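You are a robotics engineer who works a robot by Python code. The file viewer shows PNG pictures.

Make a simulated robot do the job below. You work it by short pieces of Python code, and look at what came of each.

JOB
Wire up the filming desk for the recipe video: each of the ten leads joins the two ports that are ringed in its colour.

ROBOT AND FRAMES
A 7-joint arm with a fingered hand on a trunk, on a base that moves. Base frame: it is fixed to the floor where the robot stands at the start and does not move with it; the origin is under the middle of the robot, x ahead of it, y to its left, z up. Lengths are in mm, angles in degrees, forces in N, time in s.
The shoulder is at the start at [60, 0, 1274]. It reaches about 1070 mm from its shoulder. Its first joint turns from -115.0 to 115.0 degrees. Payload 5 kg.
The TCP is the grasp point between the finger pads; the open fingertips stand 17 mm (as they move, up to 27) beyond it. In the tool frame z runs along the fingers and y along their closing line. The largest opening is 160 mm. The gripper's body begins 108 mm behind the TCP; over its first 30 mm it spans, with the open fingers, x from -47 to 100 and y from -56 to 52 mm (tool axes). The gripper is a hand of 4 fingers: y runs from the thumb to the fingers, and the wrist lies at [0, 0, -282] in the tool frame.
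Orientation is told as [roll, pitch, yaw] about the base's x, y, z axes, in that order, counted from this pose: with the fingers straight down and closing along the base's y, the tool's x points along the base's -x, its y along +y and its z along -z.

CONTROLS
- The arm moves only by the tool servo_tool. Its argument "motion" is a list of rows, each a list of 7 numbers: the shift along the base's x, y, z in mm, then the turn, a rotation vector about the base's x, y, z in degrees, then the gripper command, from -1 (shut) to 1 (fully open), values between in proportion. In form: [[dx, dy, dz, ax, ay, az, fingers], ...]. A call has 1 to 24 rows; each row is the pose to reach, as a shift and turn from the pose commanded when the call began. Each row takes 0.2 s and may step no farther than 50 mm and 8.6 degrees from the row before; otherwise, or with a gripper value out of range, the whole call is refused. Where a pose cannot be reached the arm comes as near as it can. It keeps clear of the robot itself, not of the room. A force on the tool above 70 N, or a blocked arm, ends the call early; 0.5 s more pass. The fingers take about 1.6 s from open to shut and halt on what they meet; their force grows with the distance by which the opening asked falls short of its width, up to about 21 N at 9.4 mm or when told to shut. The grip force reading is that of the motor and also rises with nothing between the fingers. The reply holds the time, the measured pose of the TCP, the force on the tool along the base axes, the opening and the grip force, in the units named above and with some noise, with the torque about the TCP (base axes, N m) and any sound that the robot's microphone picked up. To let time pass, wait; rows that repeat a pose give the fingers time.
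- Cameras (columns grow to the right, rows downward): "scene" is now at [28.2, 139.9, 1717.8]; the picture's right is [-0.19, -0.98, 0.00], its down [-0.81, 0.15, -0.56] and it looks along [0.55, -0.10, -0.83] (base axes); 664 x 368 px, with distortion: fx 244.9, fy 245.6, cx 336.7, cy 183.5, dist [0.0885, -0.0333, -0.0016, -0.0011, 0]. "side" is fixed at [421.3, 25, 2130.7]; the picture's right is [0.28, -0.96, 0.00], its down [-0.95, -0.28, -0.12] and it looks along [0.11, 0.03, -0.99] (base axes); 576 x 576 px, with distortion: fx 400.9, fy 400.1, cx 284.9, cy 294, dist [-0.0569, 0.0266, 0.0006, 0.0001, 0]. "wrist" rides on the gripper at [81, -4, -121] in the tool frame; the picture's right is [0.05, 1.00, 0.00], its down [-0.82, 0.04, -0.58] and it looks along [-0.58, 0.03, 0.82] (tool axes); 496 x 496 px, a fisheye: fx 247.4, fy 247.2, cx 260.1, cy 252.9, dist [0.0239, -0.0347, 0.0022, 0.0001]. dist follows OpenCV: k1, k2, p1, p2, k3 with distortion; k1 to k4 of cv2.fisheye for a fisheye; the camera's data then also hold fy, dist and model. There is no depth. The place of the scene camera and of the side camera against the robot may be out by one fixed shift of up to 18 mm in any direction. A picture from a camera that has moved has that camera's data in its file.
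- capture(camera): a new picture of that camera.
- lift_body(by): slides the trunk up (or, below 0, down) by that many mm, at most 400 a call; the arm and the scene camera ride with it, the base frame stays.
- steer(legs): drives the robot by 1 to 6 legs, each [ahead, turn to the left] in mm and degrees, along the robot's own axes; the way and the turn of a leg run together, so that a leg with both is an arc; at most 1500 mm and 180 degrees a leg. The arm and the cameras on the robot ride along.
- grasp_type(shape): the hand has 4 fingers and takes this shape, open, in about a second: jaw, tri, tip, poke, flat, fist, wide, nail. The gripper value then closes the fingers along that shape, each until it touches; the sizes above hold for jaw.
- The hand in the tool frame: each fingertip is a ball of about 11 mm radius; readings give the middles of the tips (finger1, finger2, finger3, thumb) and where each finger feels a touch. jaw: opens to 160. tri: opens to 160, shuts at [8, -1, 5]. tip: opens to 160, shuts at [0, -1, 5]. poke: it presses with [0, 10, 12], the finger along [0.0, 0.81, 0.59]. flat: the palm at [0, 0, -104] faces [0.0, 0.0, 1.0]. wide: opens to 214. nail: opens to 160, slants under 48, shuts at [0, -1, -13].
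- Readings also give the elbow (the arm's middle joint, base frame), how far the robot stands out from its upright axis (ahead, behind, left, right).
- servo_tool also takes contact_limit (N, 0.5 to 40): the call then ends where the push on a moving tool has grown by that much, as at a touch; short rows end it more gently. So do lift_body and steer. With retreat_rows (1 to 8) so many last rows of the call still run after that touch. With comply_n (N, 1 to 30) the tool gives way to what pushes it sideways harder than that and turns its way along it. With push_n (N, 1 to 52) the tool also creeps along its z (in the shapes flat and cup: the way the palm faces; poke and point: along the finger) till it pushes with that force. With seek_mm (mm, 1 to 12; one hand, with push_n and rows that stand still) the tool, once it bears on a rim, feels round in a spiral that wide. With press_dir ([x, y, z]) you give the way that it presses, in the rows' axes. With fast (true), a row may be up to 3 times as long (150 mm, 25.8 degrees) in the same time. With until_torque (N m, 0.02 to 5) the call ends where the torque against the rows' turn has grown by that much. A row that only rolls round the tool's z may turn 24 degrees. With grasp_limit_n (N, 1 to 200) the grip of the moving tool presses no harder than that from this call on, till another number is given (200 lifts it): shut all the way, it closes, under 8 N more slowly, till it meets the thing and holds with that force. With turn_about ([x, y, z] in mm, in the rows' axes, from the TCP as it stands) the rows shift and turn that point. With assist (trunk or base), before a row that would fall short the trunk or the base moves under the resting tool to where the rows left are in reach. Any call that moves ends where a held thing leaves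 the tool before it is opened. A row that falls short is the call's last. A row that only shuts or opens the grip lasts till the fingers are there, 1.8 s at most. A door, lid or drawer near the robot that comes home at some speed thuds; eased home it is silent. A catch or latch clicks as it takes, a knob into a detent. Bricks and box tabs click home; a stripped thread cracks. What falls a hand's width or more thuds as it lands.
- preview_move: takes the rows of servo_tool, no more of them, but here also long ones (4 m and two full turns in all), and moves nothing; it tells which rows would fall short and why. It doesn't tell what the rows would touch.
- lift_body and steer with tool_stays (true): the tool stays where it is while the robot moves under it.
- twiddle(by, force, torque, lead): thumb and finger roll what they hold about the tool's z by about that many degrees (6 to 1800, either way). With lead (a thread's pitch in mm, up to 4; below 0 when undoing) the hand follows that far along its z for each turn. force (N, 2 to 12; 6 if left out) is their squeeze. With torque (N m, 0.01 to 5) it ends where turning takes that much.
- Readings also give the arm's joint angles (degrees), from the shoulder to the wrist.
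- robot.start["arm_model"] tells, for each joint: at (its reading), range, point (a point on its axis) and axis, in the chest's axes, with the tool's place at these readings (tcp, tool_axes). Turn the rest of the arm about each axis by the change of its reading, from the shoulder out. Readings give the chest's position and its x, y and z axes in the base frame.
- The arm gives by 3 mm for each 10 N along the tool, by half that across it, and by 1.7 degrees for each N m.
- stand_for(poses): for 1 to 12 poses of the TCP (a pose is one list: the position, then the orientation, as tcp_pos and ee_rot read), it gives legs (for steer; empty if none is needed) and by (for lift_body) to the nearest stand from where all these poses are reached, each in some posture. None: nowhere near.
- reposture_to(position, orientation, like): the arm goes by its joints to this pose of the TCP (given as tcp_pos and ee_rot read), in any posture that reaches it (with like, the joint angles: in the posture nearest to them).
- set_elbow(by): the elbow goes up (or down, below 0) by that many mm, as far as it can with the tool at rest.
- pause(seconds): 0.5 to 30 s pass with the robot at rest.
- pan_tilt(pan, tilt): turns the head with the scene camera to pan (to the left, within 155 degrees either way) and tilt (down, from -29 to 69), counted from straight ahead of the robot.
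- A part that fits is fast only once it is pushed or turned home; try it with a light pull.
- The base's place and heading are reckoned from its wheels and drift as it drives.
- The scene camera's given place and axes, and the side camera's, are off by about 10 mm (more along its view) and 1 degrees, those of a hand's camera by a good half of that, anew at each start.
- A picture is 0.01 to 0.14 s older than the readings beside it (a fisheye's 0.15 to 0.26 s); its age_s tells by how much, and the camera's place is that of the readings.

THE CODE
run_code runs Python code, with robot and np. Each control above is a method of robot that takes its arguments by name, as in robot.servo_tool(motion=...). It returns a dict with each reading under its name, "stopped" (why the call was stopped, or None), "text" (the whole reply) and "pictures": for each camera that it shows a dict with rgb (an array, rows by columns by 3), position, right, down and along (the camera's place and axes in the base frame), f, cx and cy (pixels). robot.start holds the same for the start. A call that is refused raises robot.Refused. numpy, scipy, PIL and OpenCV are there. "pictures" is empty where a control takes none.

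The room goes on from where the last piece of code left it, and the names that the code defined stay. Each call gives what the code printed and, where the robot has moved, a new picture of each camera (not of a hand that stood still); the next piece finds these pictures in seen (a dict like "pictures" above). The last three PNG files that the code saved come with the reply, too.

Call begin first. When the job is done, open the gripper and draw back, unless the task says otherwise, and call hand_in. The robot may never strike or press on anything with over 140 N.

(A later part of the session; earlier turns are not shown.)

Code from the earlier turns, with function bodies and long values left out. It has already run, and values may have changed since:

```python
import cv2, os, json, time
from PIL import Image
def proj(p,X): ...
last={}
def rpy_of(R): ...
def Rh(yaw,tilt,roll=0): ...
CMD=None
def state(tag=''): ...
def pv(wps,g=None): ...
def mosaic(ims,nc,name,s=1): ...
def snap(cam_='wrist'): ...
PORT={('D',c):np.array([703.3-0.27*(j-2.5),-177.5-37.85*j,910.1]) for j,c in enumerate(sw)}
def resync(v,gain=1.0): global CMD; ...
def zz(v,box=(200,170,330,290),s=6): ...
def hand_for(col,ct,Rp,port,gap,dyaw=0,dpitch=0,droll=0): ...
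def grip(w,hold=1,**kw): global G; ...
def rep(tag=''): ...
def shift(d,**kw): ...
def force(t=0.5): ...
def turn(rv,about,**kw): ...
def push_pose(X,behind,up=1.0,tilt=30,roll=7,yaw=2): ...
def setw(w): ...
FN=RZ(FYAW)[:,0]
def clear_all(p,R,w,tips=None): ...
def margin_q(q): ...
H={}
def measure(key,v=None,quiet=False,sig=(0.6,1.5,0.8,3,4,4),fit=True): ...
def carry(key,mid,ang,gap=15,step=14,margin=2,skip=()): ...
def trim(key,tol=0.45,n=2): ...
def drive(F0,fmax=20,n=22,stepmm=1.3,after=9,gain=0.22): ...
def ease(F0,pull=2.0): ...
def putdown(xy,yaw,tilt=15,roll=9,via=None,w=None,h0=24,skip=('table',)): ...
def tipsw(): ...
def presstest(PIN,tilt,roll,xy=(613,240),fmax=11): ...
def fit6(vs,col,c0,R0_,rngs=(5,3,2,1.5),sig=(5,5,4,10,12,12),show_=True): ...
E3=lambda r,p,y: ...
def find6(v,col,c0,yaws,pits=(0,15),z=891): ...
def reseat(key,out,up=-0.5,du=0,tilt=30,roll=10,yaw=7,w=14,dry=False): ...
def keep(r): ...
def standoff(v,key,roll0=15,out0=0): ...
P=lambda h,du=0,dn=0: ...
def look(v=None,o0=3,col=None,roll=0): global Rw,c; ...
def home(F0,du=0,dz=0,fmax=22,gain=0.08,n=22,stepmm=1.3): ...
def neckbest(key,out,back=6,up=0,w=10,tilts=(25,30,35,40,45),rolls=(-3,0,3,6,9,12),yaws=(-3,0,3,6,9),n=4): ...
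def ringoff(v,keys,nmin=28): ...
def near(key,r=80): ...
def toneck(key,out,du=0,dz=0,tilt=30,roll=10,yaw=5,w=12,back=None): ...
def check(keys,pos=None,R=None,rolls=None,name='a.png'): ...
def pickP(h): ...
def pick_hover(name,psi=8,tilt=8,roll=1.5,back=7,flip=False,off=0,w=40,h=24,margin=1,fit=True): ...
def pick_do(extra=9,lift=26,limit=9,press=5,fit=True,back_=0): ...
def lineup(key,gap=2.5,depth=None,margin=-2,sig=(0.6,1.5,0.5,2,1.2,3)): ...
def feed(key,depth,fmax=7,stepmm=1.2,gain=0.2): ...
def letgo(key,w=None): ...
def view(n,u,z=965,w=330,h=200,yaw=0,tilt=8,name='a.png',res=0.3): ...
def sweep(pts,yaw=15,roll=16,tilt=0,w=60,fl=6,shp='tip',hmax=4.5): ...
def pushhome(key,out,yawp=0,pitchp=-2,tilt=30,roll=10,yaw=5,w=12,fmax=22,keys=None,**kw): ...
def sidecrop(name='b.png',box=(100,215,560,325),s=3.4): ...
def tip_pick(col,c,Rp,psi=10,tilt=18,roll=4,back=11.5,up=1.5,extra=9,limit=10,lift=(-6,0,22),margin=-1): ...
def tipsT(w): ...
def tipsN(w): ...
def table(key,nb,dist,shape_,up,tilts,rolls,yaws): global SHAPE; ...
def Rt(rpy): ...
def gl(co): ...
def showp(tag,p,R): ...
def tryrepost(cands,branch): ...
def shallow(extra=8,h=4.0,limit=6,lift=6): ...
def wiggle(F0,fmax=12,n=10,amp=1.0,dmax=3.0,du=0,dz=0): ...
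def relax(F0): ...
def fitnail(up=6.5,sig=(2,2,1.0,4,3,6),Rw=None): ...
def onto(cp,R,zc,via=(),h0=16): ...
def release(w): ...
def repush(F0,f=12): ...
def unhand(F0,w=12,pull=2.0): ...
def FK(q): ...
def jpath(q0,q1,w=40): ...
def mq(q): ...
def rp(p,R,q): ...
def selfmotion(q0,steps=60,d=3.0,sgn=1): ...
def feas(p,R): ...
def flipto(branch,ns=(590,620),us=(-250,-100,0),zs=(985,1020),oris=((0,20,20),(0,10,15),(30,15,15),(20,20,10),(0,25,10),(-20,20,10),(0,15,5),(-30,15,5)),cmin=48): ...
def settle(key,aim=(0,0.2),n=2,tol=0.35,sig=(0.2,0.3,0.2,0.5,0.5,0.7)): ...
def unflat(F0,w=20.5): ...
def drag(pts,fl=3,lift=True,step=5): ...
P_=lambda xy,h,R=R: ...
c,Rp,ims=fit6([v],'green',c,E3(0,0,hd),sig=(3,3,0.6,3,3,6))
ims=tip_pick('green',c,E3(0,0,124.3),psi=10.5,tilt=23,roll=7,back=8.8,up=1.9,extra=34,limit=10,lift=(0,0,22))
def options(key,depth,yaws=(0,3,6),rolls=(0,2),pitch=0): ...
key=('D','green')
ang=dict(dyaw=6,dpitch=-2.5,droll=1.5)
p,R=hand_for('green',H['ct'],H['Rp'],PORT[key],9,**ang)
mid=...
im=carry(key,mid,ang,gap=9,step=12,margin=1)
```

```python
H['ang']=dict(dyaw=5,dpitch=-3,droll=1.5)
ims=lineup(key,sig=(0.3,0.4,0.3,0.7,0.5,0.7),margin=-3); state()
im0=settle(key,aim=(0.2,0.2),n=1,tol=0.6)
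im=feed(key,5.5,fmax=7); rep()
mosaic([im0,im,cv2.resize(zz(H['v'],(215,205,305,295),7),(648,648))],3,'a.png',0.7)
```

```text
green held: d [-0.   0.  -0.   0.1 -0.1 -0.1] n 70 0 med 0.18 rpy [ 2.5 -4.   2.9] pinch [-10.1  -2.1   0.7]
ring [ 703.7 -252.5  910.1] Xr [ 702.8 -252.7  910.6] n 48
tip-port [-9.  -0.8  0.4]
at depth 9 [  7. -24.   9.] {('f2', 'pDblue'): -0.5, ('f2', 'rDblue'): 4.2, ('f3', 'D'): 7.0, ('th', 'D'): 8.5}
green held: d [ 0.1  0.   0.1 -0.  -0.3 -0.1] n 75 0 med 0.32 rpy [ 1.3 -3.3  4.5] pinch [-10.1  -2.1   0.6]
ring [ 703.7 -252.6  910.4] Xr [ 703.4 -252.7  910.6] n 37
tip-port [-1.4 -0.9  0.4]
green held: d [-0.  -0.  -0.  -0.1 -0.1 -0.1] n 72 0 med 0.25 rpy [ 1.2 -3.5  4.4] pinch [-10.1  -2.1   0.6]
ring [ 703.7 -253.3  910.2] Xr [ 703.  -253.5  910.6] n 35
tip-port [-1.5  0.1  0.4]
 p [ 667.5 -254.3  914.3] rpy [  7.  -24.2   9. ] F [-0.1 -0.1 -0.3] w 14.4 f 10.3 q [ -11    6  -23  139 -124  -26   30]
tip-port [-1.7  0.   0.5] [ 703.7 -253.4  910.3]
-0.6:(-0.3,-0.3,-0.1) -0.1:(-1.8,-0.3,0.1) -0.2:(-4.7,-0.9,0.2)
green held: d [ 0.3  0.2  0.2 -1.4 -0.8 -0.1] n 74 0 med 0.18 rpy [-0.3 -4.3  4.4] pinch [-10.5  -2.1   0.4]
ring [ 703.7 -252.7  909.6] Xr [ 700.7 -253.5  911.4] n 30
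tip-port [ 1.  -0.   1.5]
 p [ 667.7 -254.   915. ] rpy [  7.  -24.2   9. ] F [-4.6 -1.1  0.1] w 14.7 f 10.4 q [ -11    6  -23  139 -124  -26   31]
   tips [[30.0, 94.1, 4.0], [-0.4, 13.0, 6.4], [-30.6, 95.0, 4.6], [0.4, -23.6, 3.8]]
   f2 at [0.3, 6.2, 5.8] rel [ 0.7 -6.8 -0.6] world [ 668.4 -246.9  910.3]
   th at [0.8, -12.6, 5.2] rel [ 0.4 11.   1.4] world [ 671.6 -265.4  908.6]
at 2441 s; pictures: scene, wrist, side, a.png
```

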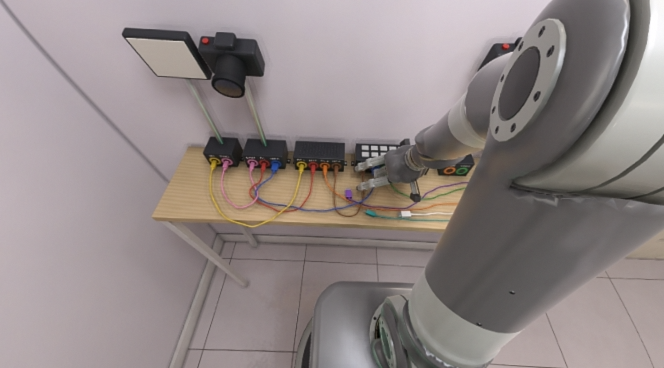

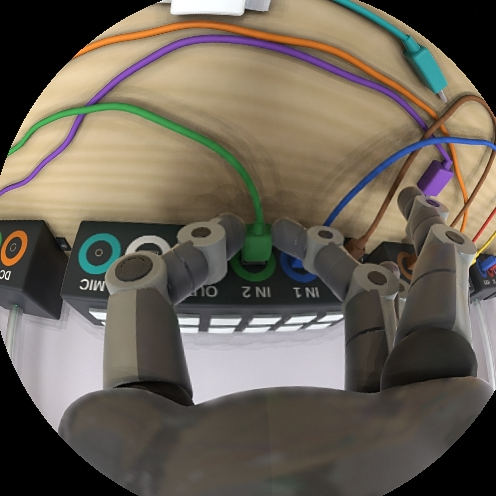

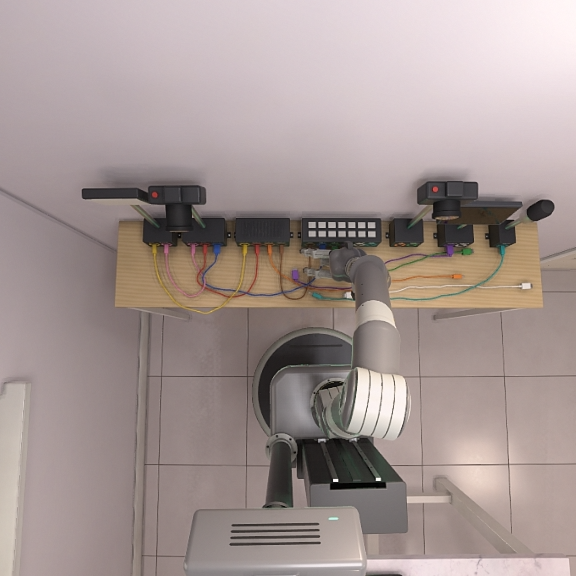

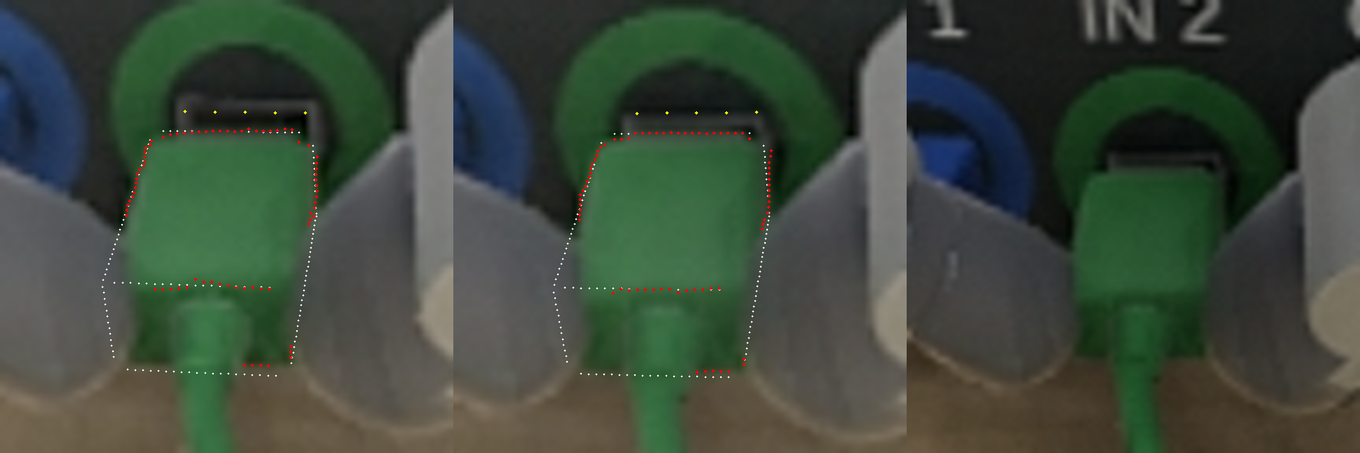

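```python
def zoomport(v,key,half=16,s=22,gain=None):
    uv=proj(v,PORT[key][None])[0]; x,y=int(round(uv[0])),int(round(uv[1]))
    im=zz(v,(x-half,y-half+2,x+half,y+half-6),s).astype(float); g=gain or 200/np.percentile(im.max(2),97)
    return np.clip(im*g,0,255).astype(np.uint8)
def avgsnap(n=4):
    vs=[snap() for i in range(n)]; v=dict(vs[-1]); 
    k='rgb' if 'rgb' in v else 'im'; v[k]=np.mean([x[k].astype(float) for x in vs],0).round().astype(np.uint8); return v
va=avgsnap(); print(va.keys())
shift([-2.5,0,0]); force(); vb=avgsnap()
Image.fromarray(np.hstack([zoomport(va,key),zoomport(vb,key)])).save('a.png')
```

```text
dict_keys(['position', 'right', 'down', 'along', 'f', 'cx', 'cy', 'fy', 'dist', 'model', 'age_s', 'rgb', 'tcp', 'R', 'q', 'rtcp', 'tips', 'w'])
at 2446 s; pictures: scene, wrist, side, a.png
```

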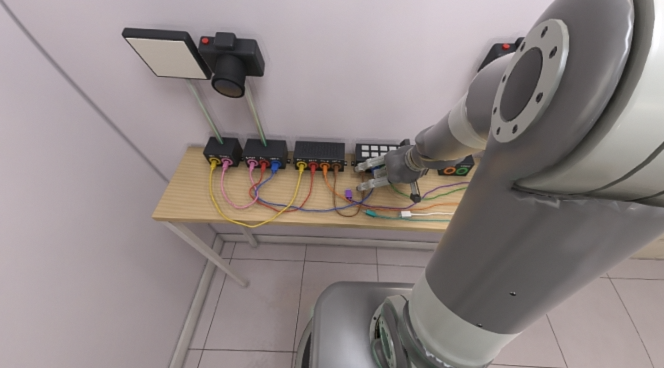

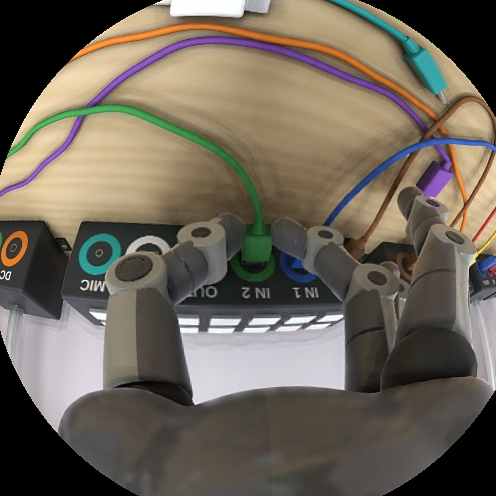

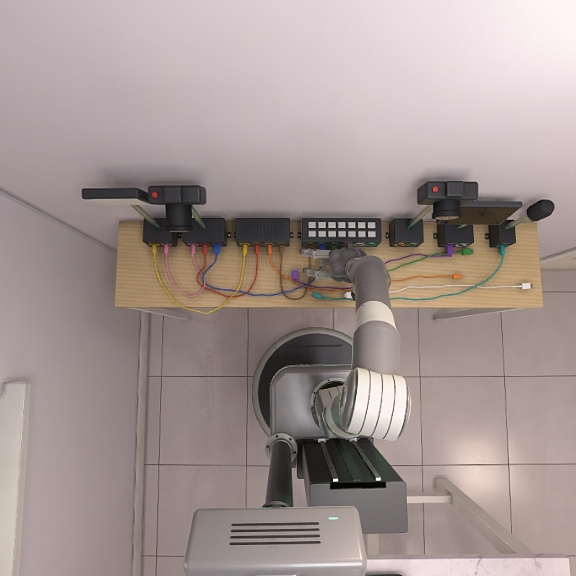

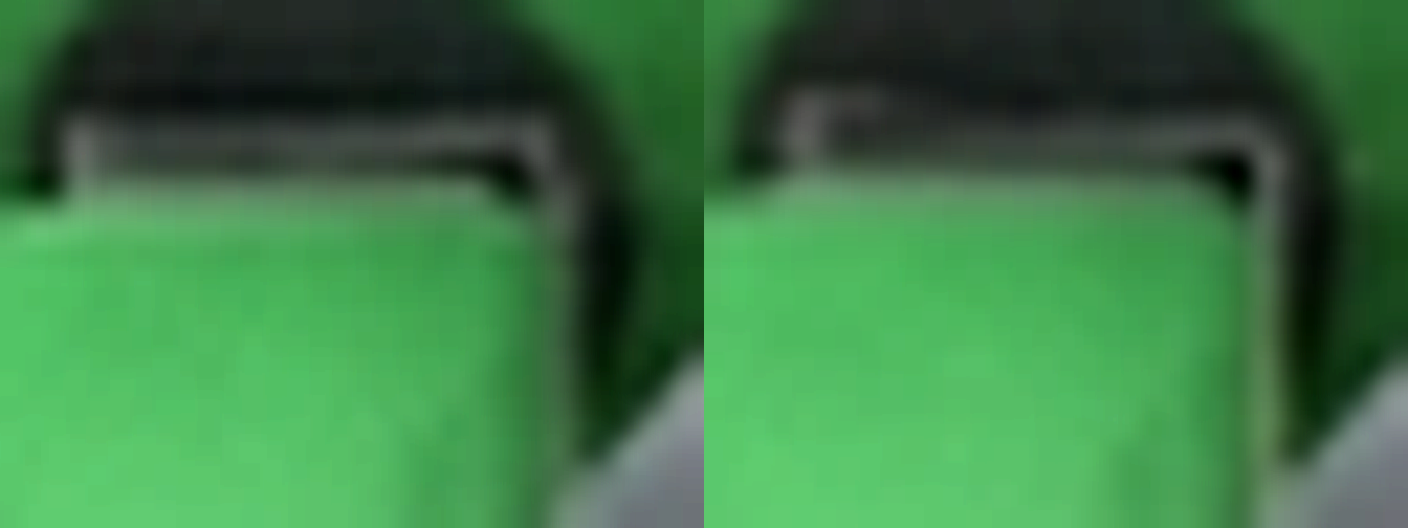

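```python
shift([-0.6,-1.0,0]); force(); v,X,e,im0=measure(key,sig=(0.2,0.3,0.2,0.5,0.3,0.7)); vb=avgsnap(); H['e']=np.array([-1.3,0,0])
im=feed(key,5.5,fmax=7); rep(); va=avgsnap()
Image.fromarray(np.hstack([zoomport(vb,key),zoomport(va,key)])).save('a.png')
```

```text
green held: d [ 0.1 -0.1  0.1 -0.  -0.1 -0.2] n 73 0 med 0.32 rpy [-0.3 -4.5  4.1] pinch [-10.1  -2.1   0.5]
ring [ 703.7 -253.1  909.6] Xr [ 703.3 -253.2  909.8] n 38
tip-port [-1.  -1.2  1.5]
-0.7:(-1.4,0.1,-0.0) -0.0:(-2.6,-0.4,0.1) 0.1:(-4.8,-0.1,-0.4)
green held: d [-0.1  0.1 -0.1 -1.7  0.   0.2] n 74 0 med 0.24 rpy [-1.9 -4.5  4.4] pinch [-10.7  -1.7   0.8]
ring [ 703.7 -253.3  909.6] Xr [ 701.  -254.1  911.2] n 28
tip-port [ 1.6 -0.9  1.5]
 p [ 668.6 -255.7  914.8] rpy [  7.  -24.2   9. ] F [-5.7 -0.5  0.4] w 14.6 f 10.2 q [ -10    6  -23  139 -124  -26   31]
   tips [[30.0, 94.1, 4.0], [-0.1, 13.7, 5.7], [-30.6, 95.0, 4.6], [0.3, -23.2, 3.9]]
   f2 at [0.2, 5.2, 5.0] rel [ 0.3 -8.5 -0.7] world [ 669.2 -249.7  910.8]
   th at [0.6, -12.7, 5.2] rel [ 0.3 10.5  1.3] world [ 672.6 -267.1  908.4]
at 2455 s; pictures: scene, wrist, side, a.png
```

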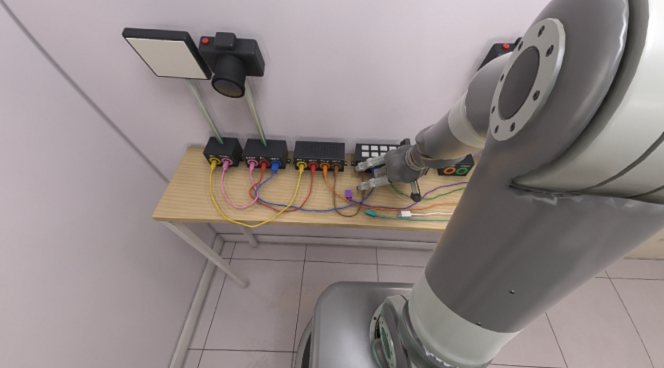

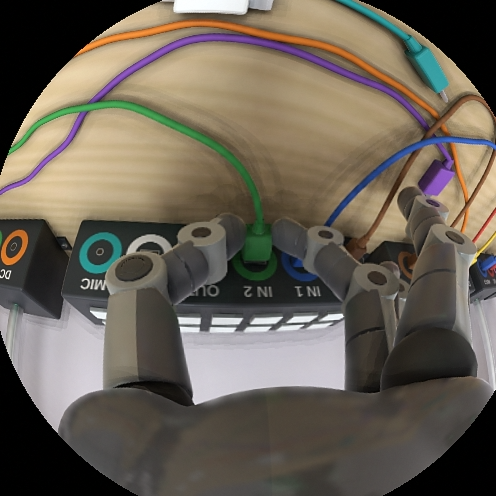

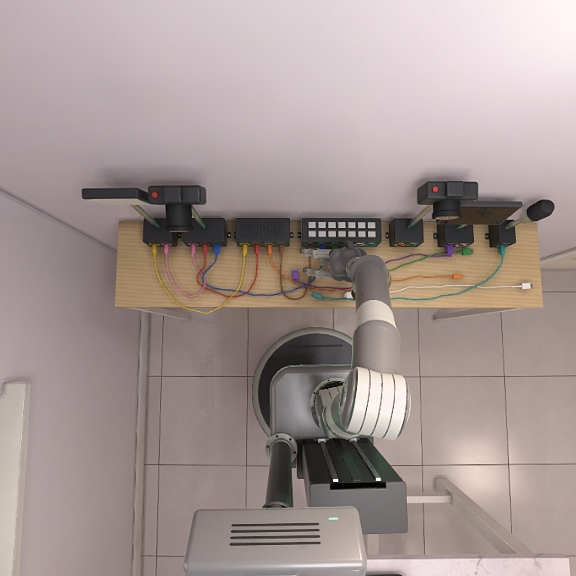

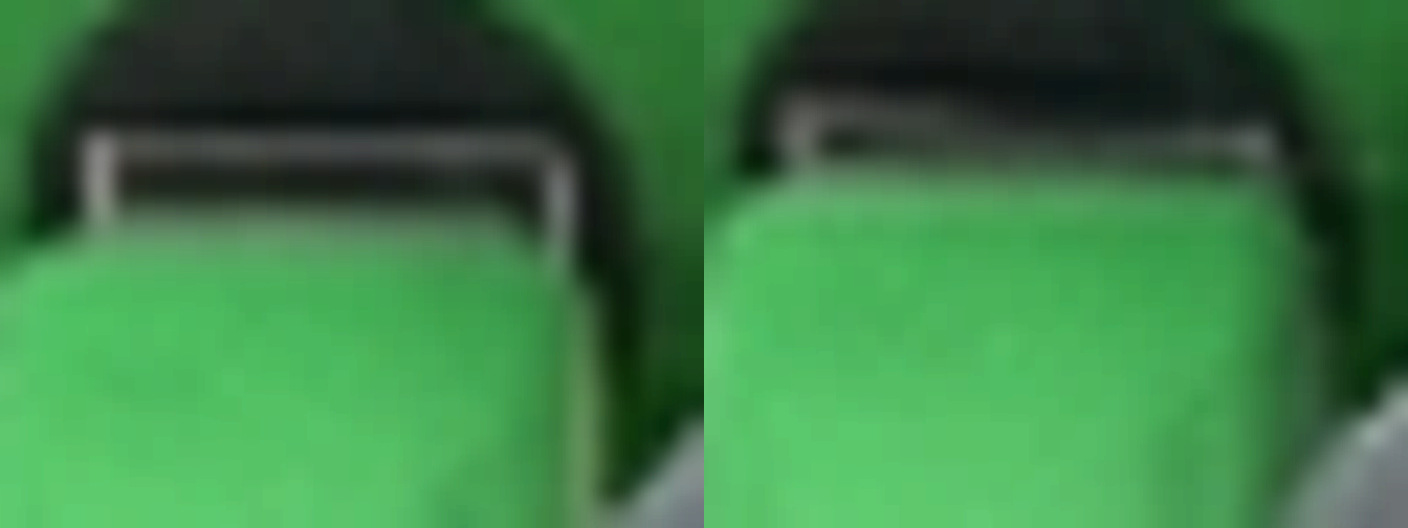

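```python
F0=H['F0']; grip(0,hold=2,grasp_limit_n=17); print((force()-F0).round(1))
adv=wiggle(F0,fmax=11,n=9,amp=0.7,dmax=3.5)
v,X,e,im=measure(key,sig=(1,0.6,0.6,1.5,1.5,2)); rep()
mosaic([im,cv2.resize(zz(v,(215,205,305,295),7),(648,648))],2,'a.png',0.8)
```

```text
[-3.9 -0.3  0. ]
0.6:(-5.1,-1.6,0.1) 1.1:(-6.8,-0.7,0.4) 1.7:(-7.7,0.1,0.2) 2.3:(-8.9,-0.4,0.9) 3.1:(-11.1,-1.7,0.7) 3.1:(-10.6,-1.9,0.4) 2.9:(-11.5,-0.3,0.9) 3.0:(-11.8,-0.6,1.1) 2.8:(-11.7,-2.8,0.5)
green held: d [-0.2  0.3 -0.  -0.6  0.1  1.4] n 77 0 med 0.33 rpy [-2.7 -4.1  5.7] pinch [-10.5  -1.7   0.5]
ring not seen
tip-port [4.5 0.4 0.7]
 p [ 672.3 -255.8  913.9] rpy [  7.  -23.9   9. ] F [-11.8  -1.6   0.8] w 15.0 f 17.3 q [ -11    7  -23  138 -124  -27   31]
   tips [[30.7, 93.8, 4.2], [-0.1, 13.8, 6.0], [-30.6, 95.0, 4.6], [0.5, -22.8, 4.2]]
   f2 at [-0.1, 5.4, 5.1] rel [ 0.  -8.4 -0.9] world [ 673.2 -249.6  909.9]
   th at [-0.4, -12.5, 5.5] rel [-0.9 10.3  1.3] world [ 677.3 -266.9  907.7]
at 2471 s; pictures: scene, wrist, side, a.png
```

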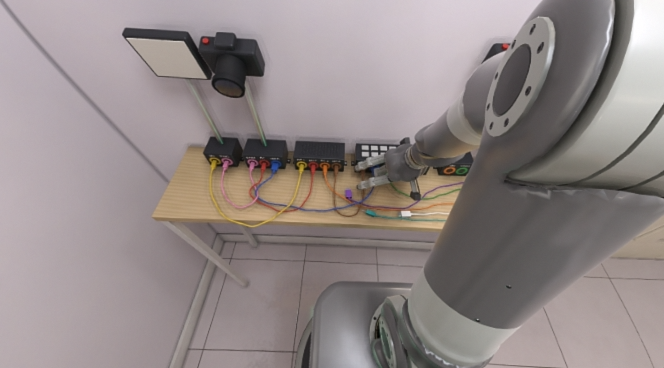

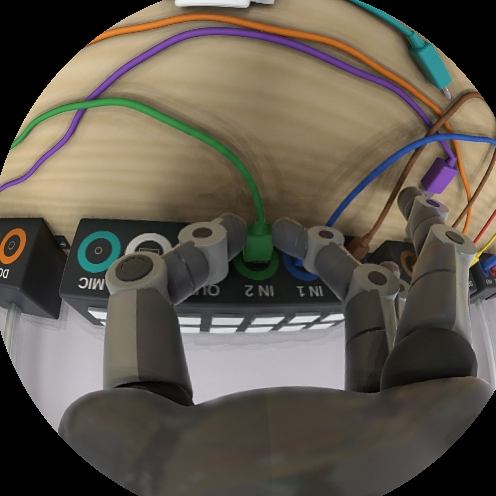

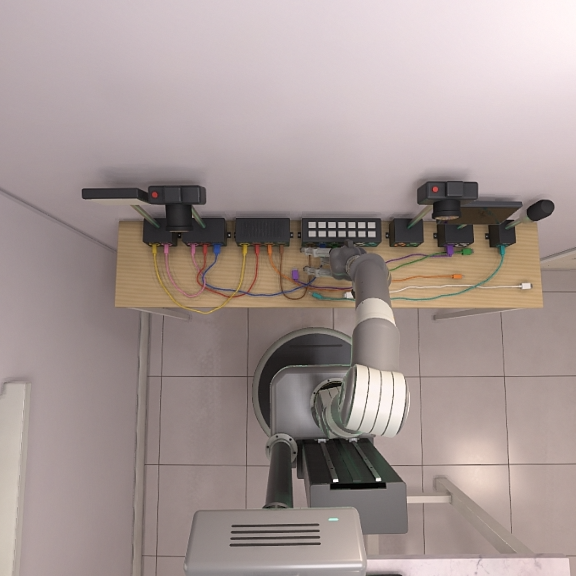

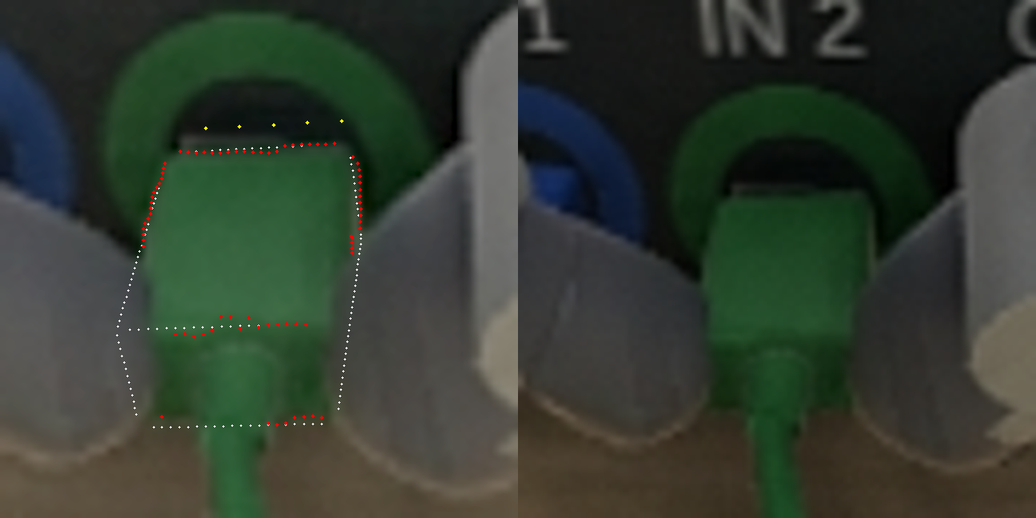

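```python
relax(F0); grip(0,hold=2,grasp_limit_n=6)
T=np.array(last['fingertips']); midp=(T[1]+T[3])/2
for k in range(2):
    turn([1.2,0,2.0],midp,astep=1); shift([0,0.5,0]); print((force()-F0).round(1))
rep(); grip(0,hold=2,grasp_limit_n=200); print((force()-F0).round(1))
v,X,e,im=measure(key,sig=(1,0.8,0.8,3,2,4))
print(clear_all(CMD[0]+FN*(9-e[0]),CMD[1],last['grip_width'],tips=np.array(last['fingertips'])))
mosaic([im,cv2.resize(zz(v,(215,205,305,295),7),(648,648))],2,'a.png',0.8)
```

```text
relaxed [-0.6  1.4  0. ]
[-2.1 -1.2  0.7]
[-3.2 -2.2  1. ]
 p [ 672.  -255.6  913.8] rpy [  9.5 -24.8  12.1] F [-3.5 -2.2  1.3] w 13.9 f 6.0 q [  -7    8  -23  137 -118  -32   23]
   tips [[30.7, 93.8, 4.2], [0.1, 13.6, 5.1], [-30.6, 94.5, 4.6], [-0.4, -24.2, 4.1]]
   f2 at [0.7, 6.0, 4.6] rel [ 0.6 -7.6 -0.5] world [ 671.4 -248.9  910.3]
   th at [0.8, -14.3, 6.3] rel [1.2 9.9 2.2] world [ 677.6 -267.8  905.7]
[-2.9 -2.3  0.6]
green held: d [-0.  -0.3 -0.  -1.  -0.1 -3.9] n 64 0 med 0.28 rpy [-1.  -4.9  5.8] pinch [-10.2  -1.8   1.2]
ring [ 703.7 -252.6  909.1] Xr [ 702.7 -253.   909.7] n 30
tip-port [ 4.5 -0.6  1.3]
{('f2', 'pDblue'): 3.5, ('f2', 'rDblue'): 6.6, ('th', 'D'): 8.6}
at 2480 s; pictures: scene, wrist, side, a.png
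```

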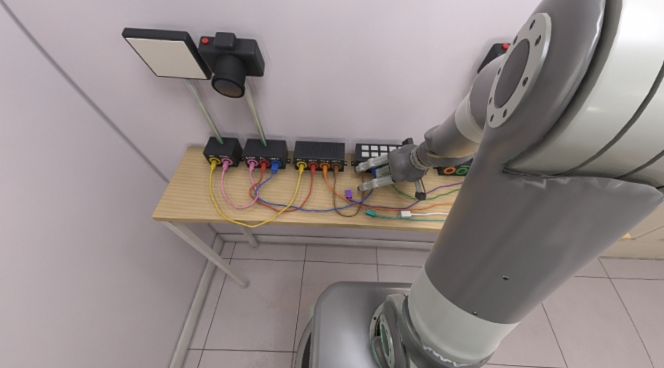

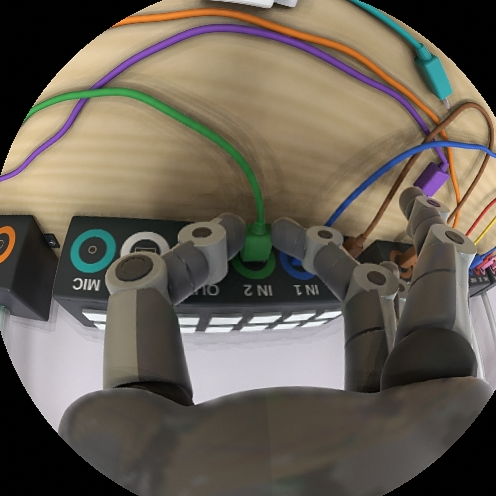

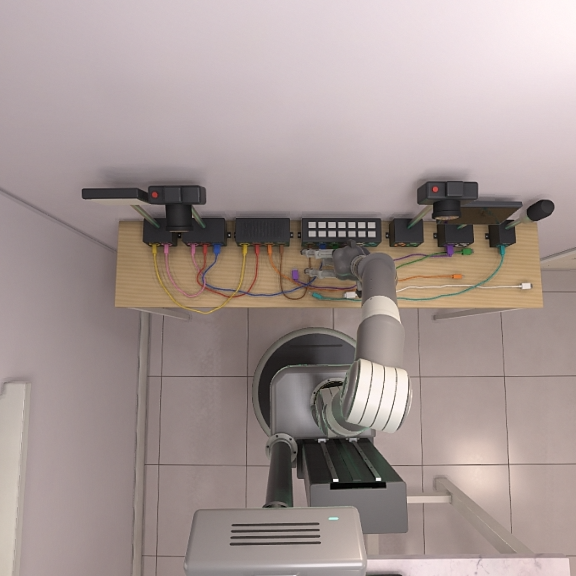

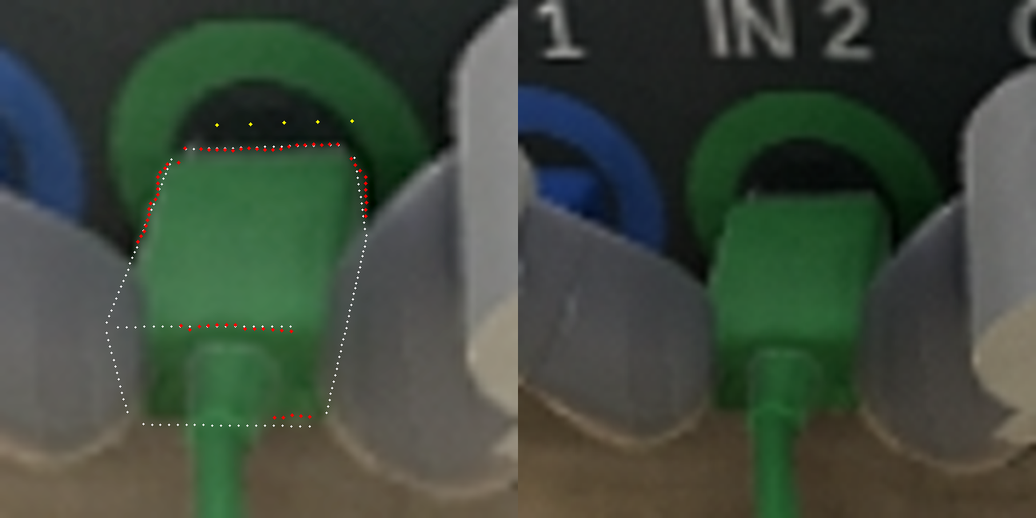

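```python
ok=home(F0,du=1.0,dz=1.2,fmax=23,gain=0.06); rep(); print(ok)
v=snap(); mosaic([cv2.resize(zz(v,(205,195,325,315),5),(648,648))],1,'a.png')
```

```text
0.8:(-3.2,-2.9,-0.3) 0.9:(-5.3,-3.2,-0.1) 0.2:(-7.8,-3.4,-0.4) 0.5:(-9.8,-3.7,-0.9) 1.8:(-12.0,-3.8,-0.1) 2.2:(-14.2,-4.2,-1.2) 1.6:(-16.5,-4.3,-0.2) 1.9:(-19.3,-4.4,-0.8) 3.5:(-20.4,-3.2,-0.2) 3.9:(-20.6,-4.1,-0.5) 12.4:(-5.0,0.7,-0.8) 12.6:(-7.3,0.6,-1.2) 12.6:(-7.6,1.1,-0.2) 13.4:(-11.1,1.1,-0.1) 13.6:(-14.2,0.9,-0.8) 13.8:(-16.9,0.7,-0.5) 13.4:(-19.3,-0.4,-0.2) 13.6:(-23.5,-0.2,0.4)
 p [ 685.8 -255.4  915.7] rpy [  9.9 -23.8  11.5] F [-23.7  -0.1   0.7] w 12.7 f 21.0 q [  -8   10  -23  134 -119  -34   26]
   tips [[29.7, 93.9, 5.1], [-0.4, 12.8, 6.1], [-30.2, 93.8, 5.2], [-0.5, -17.8, 1.6]]
   f2 at [0.0, 8.8, 4.9] rel [ 0.4 -4.  -1.2] world [ 685.2 -245.9  912.7]
   th at [-3.8, -16.4, 10.6] rel [-3.3  1.4  9. ] world [ 697.3 -267.7  905.1]
False
at 2498 s; pictures: scene, wrist, side, a.png
```

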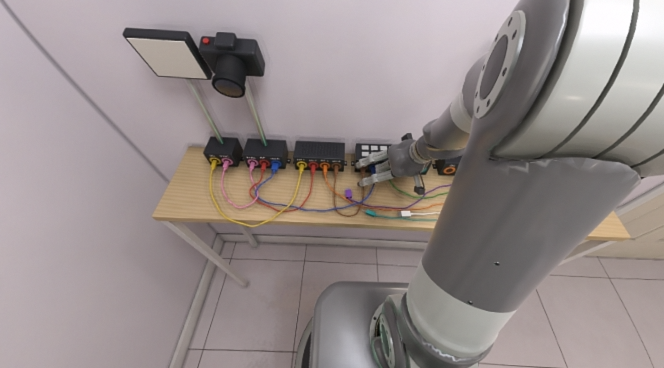

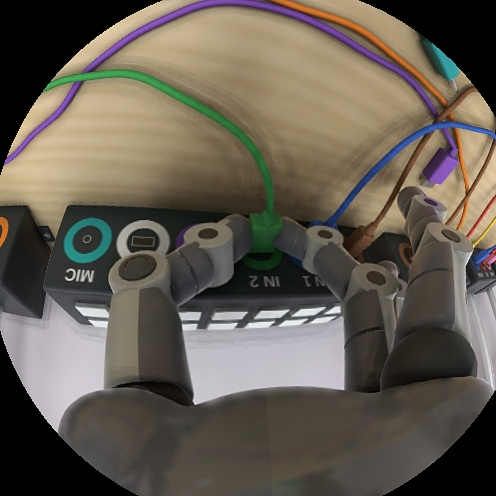

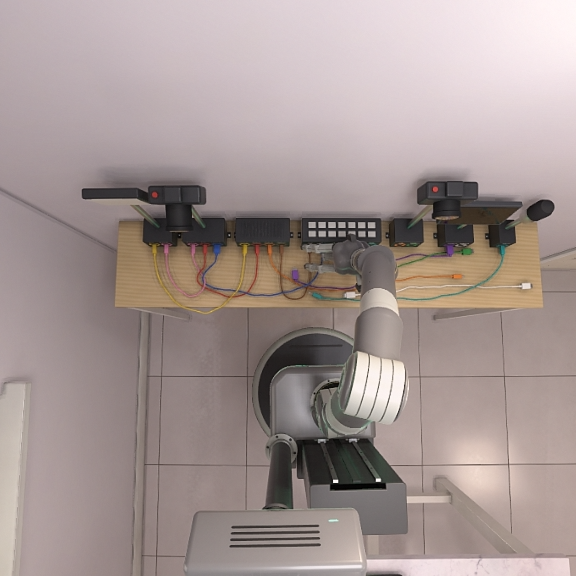

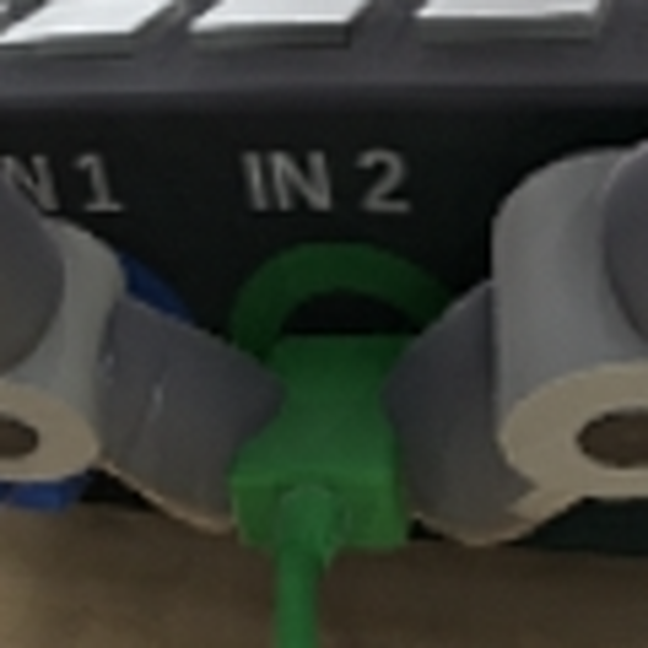

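```python
relax(F0); rep(); grip(0,hold=1,grasp_limit_n=3); grip(19.5,hold=1); rep('open'); print((force()-F0).round(1))
shift([-5,-0.3,2],step=2); print((force()-F0).round(1)); shift([-7,0,6],step=3); shift([-8,0,20],step=8); v=snap(); resync(v,.8)
v=check([('D','brown'),('D','blue'),('D','green')],pos=[648,-225,960],R=Rh(4,18,5)); state()
```

```text
relaxed [-0.3  0.8 -0.2]
 p [ 685.4 -254.9  915. ] rpy [  9.7 -24.7  12.1] F [-0.6  0.8  0. ] w 12.4 f 21.2 q [  -7    9  -22  135 -117  -33   24]
   tips [[29.7, 93.9, 5.1], [-0.4, 12.8, 6.1], [-30.2, 93.8, 5.2], [0.5, -18.7, 1.6]]
   f2 at [-0.1, 7.4, 4.5] rel [ 0.3 -5.4 -1.6] world [ 685.1 -246.8  912.1]
   th at [-1.2, -12.5, 4.5] rel [-1.7  6.2  2.9] world [ 691.6 -265.4  909.6]
open p [ 684.9 -255.4  914.5] rpy [  9.8 -24.6  12. ] F [-2.7  0.4  0.4] w 20.0 f 0.1 q [  -7    9  -22  135 -117  -33   24]
   tips [[30.2, 94.8, 5.4], [0.4, 17.0, 6.1], [-30.2, 93.8, 5.2], [1.0, -22.4, 2.1]]
   f2 at [0.1, 33.9, 4.5] rel [-0.3 16.9 -1.6] world [ 677.1 -222.1  915.7]
   th at [-8.5, -23.7, 17.2] rel [-9.5 -1.3 15.1] world [ 705.2 -271.9  899. ]
[-3.7  0.5  1.1]
[ 0.4 -0.5 -0.4]
('D', 'brown') ring [ 704.3 -177.2  908.6] [ 703.3 -177.6  909.5] 56  brown stands off 0.9 roll,pitch,yaw [ 6.6 -1.6 -0.6] dy,dz [-0.1 -0. ] n 100
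('D', 'blue') ring [ 704.  -215.3  908.5] [ 701.8 -215.7  910.4] 47  blue stands off 0.7 roll,pitch,yaw [-4.9 -1.  -3.8] dy,dz [0.1 0.1] n 130
('D', 'green') ring [ 703.7 -253.1  908.4] [ 700.7 -253.   911. ] 45  green stands off 1.9 roll,pitch,yaw [-0.3 -2.5 -1.3] dy,dz [-0.  0.] n 126
 p [ 649.9 -225.5  957.7] rpy [  4.9 -18.1   4. ] F [-0.4  0.3 -0.3] w 120.0 f 0.1 q [ -15   -2  -18  136 -159  -33   81]
at 2511 s; pictures: scene, wrist, side, a.png
```

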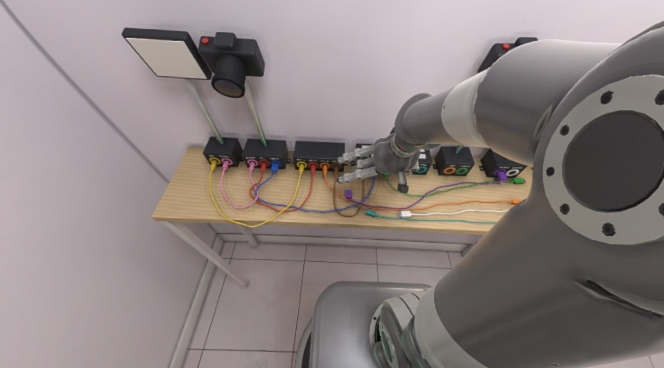

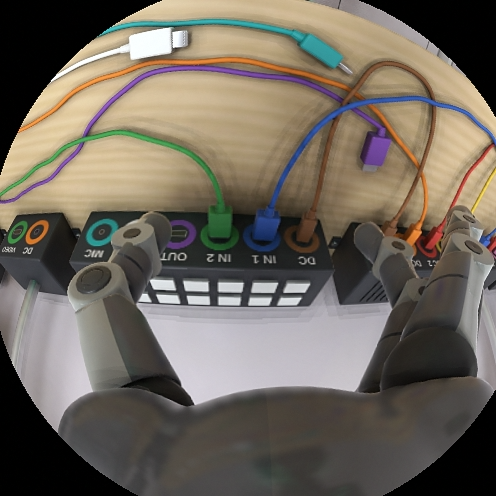

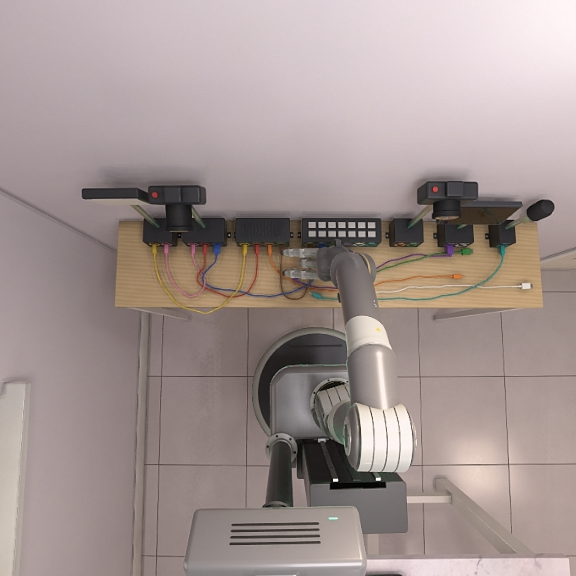

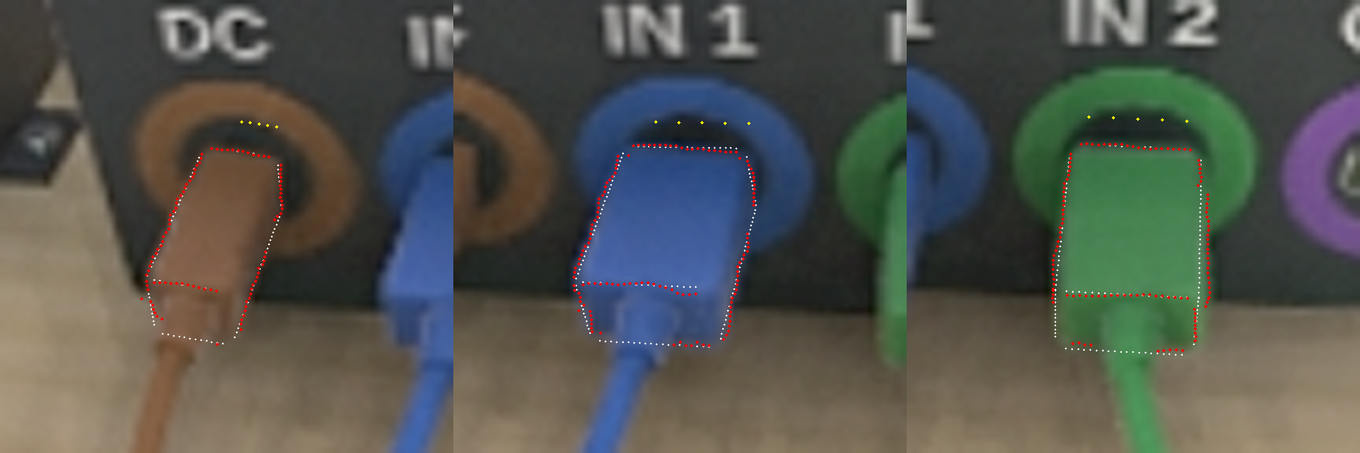

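```python
res=neckbest(key,1.5,back=8.5,w=12,tilts=(22,26,30,35),rolls=(3,6,9,12),yaws=(0,3,6,9),n=6)
for t,ro,y in ((26,9,3),(30,9,3),(30,6,3)):
    p,R=push_pose(PORT[key],28+1.5+8.5,up=0,yaw=y,roll=ro,tilt=t); print(t,ro,y,feas(p,R),[r for r in res if r[1:4]==(t,ro,y)])
```

```text
(7.7, 35, 12, 9, [(7.7, ('f2', 'rDblue'), 's'), (8.2, ('f2', 'pDblue'), 's'), (10.8, ('f2', 'pDblue'), 'h')])
(7.4, 30, 12, 9, [(7.4, ('f2', 'rDblue'), 's'), (8.1, ('f2', 'pDblue'), 's'), (10.3, ('f2', 'pDblue'), 'h')])
(7.1, 26, 12, 9, [(7.1, ('f2', 'rDblue'), 's'), (8.0, ('f2', 'pDblue'), 's'), (9.9, ('f2', 'pDblue'), 'h')])
(6.9, 22, 12, 9, [(6.9, ('f2', 'rDblue'), 's'), (7.8, ('f2', 'pDblue'), 's'), (9.5, ('f2', 'pDblue'), 'h')])
(6.9, 35, 9, 9, [(6.9, ('f2', 'rDblue'), 's'), (7.7, ('f2', 'pDblue'), 's'), (10.1, ('f2', 'pDblue'), 'h')])
(6.8, 35, 12, 6, [(6.8, ('f2', 'rDblue'), 's'), (7.4, ('f2', 'pDblue'), 's'), (9.9, ('f2', 'pDblue'), 'h')])
26 9 3 {1: np.float64(4.896079226338998), -1: np.float64(4.887638875379821)} [(4.7, 26, 9, 3, [(4.7, ('f2', 'rDblue'), 's'), (5.7, ('f2', 'pDblue'), 's'), (7.7, ('f2', 'pDblue'), 'h')])]
30 9 3 {1: np.float64(-4.982457871333622), -1: np.float64(1.9165933938973012)} [(4.9, 30, 9, 3, [(4.9, ('f2', 'rDblue'), 's'), (6.1, ('f2', 'pDblue'), 's'), (8.0, ('f2', 'pDblue'), 'h')])]
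30 6 3 {1: np.float64(-2.5448016986459834), -1: np.float64(1.3329596563777386)} [(3.7, 30, 6, 3, [(3.7, ('f2', 'rDblue'), 's'), (5.4, ('f2', 'pDblue'), 's'), (7.1, ('f2', 'rDblue'), 'h')])]
at 2511 s; pictures: none, as the robot has not moved
```

```python
setw(40)
ok=pushhome(key,1.4,yawp=-1,pitchp=-2,tilt=26,roll=7,yaw=4,w=12,fmax=26,keys=[('D','blue'),('D','green')]); print(ok); rep()
```

```text
rings 3 [-0.2  0.4 -0. ]
   th at [-7.7, -11.3, 9.4] rel [-7.4  7.   4.1] world [ 675.2 -263.2  908.9]
at neck p [ 663.1 -253.8  915.1] rpy [  6.9 -25.9   3.3] F [-0.8 -1.1 -0.3] w 12.8 f 0.0 q [ -13    4  -24  142 -121  -20   31]
neck w 5.2 F [-1.9 -1.3  0.4]
   >> heard: snap
heard: snap
0.2:(-4.5,-1.9,0.2) 0.4:(-6.2,-2.2,0.3) -0.2:(-8.3,-2.4,0.4) 0.3:(-9.9,-1.8,0.3)* 0.6:(-12.5,-1.1,1.6) 0.7:(-15.0,-1.7,0.7)
pull 0.0:-1.6 0.9:0.6 0.8:1.3 0.7:4.0
repush [-12.8  -2.5   0.7]
relaxed [-1.4  0.1  0.3]
('D', 'blue') ring [ 704.  -215.   910.5] [ 702.4 -215.3  911.8] 45  blue stands off 0.8 roll,pitch,yaw [-5.1 -1.5 -3.7] dy,dz [0.3 0.1] n 128
('D', 'green') ring [ 703.7 -252.7  910.2] [ 700.7 -252.6  912.7] 41  green stands off 0.8 roll,pitch,yaw [1.6 0.  5.8] dy,dz [-0. -0.] n 127
True
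 p [ 652.7 -236.7  957.5] rpy [  3.2 -21.1  -0.3] F [ 0.4 -0.2 -0.1] w 118.4 f 0.1 q [   3   -3    0  139 -164  -27   87]
   tips [[30.1, 124.6, -14.8], [-0.3, 69.8, 5.8], [-30.1, 124.0, -15.1], [0.2, -73.5, 4.7]]
at 2551 s; pictures: scene, wrist, side, b.png, a.png
```

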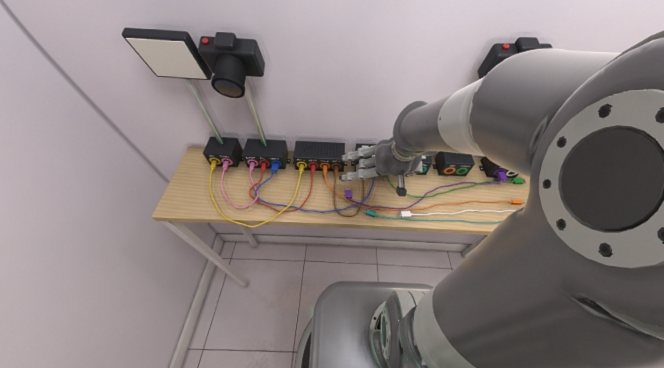

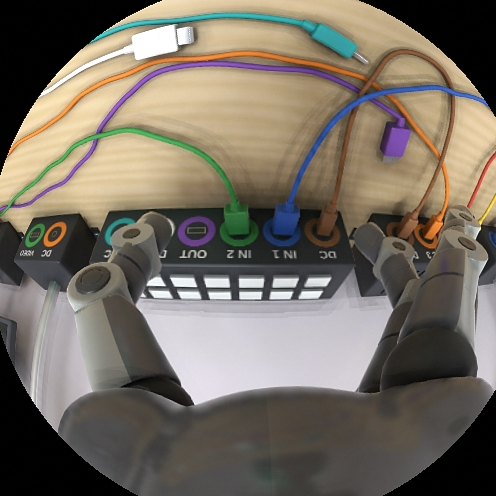

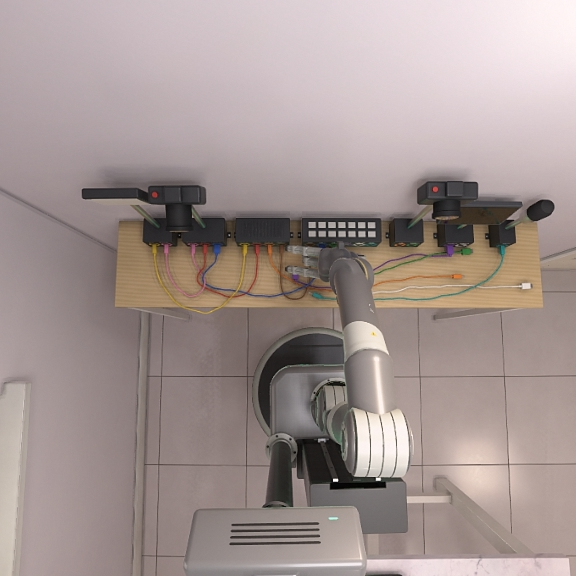

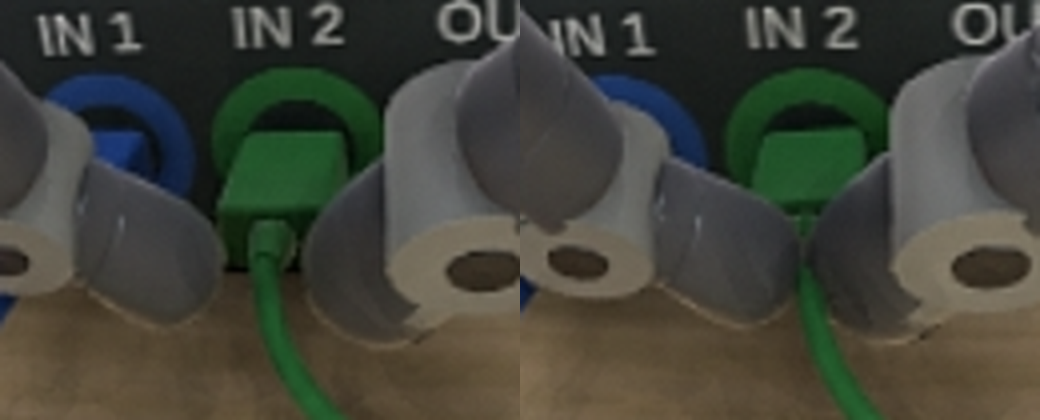

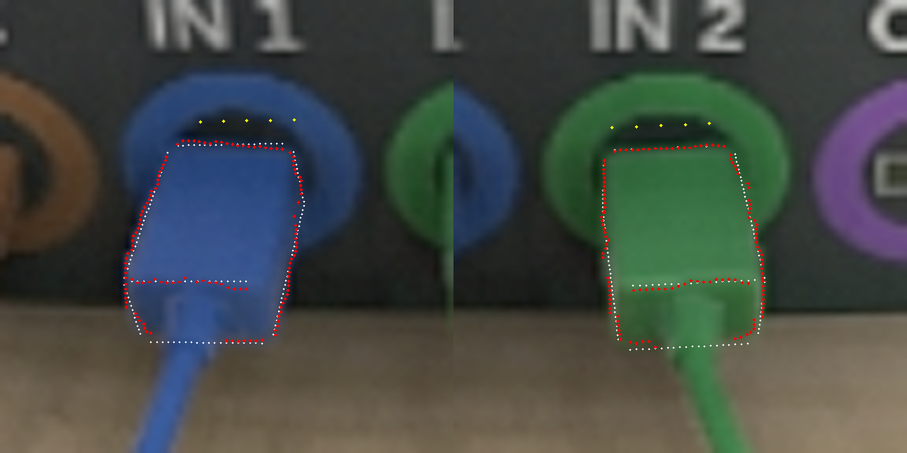

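```python
v=view(600,-250,z=975,w=400,h=210,yaw=25,tilt=8); state()
v2=view(600,-480,z=975,w=420,h=210,yaw=25,tilt=8,name='b.png')
```

```text
p [ 599.7 -248.1  974.8] rpy [-0.1 -7.9 24.9] F [ 0.2 -0.   0.5] w 127.1 f 0.1 q [   3   -5   -2  135 -162  -51   71]
at 2561 s; pictures: scene, wrist, side, a.png, b.png
```

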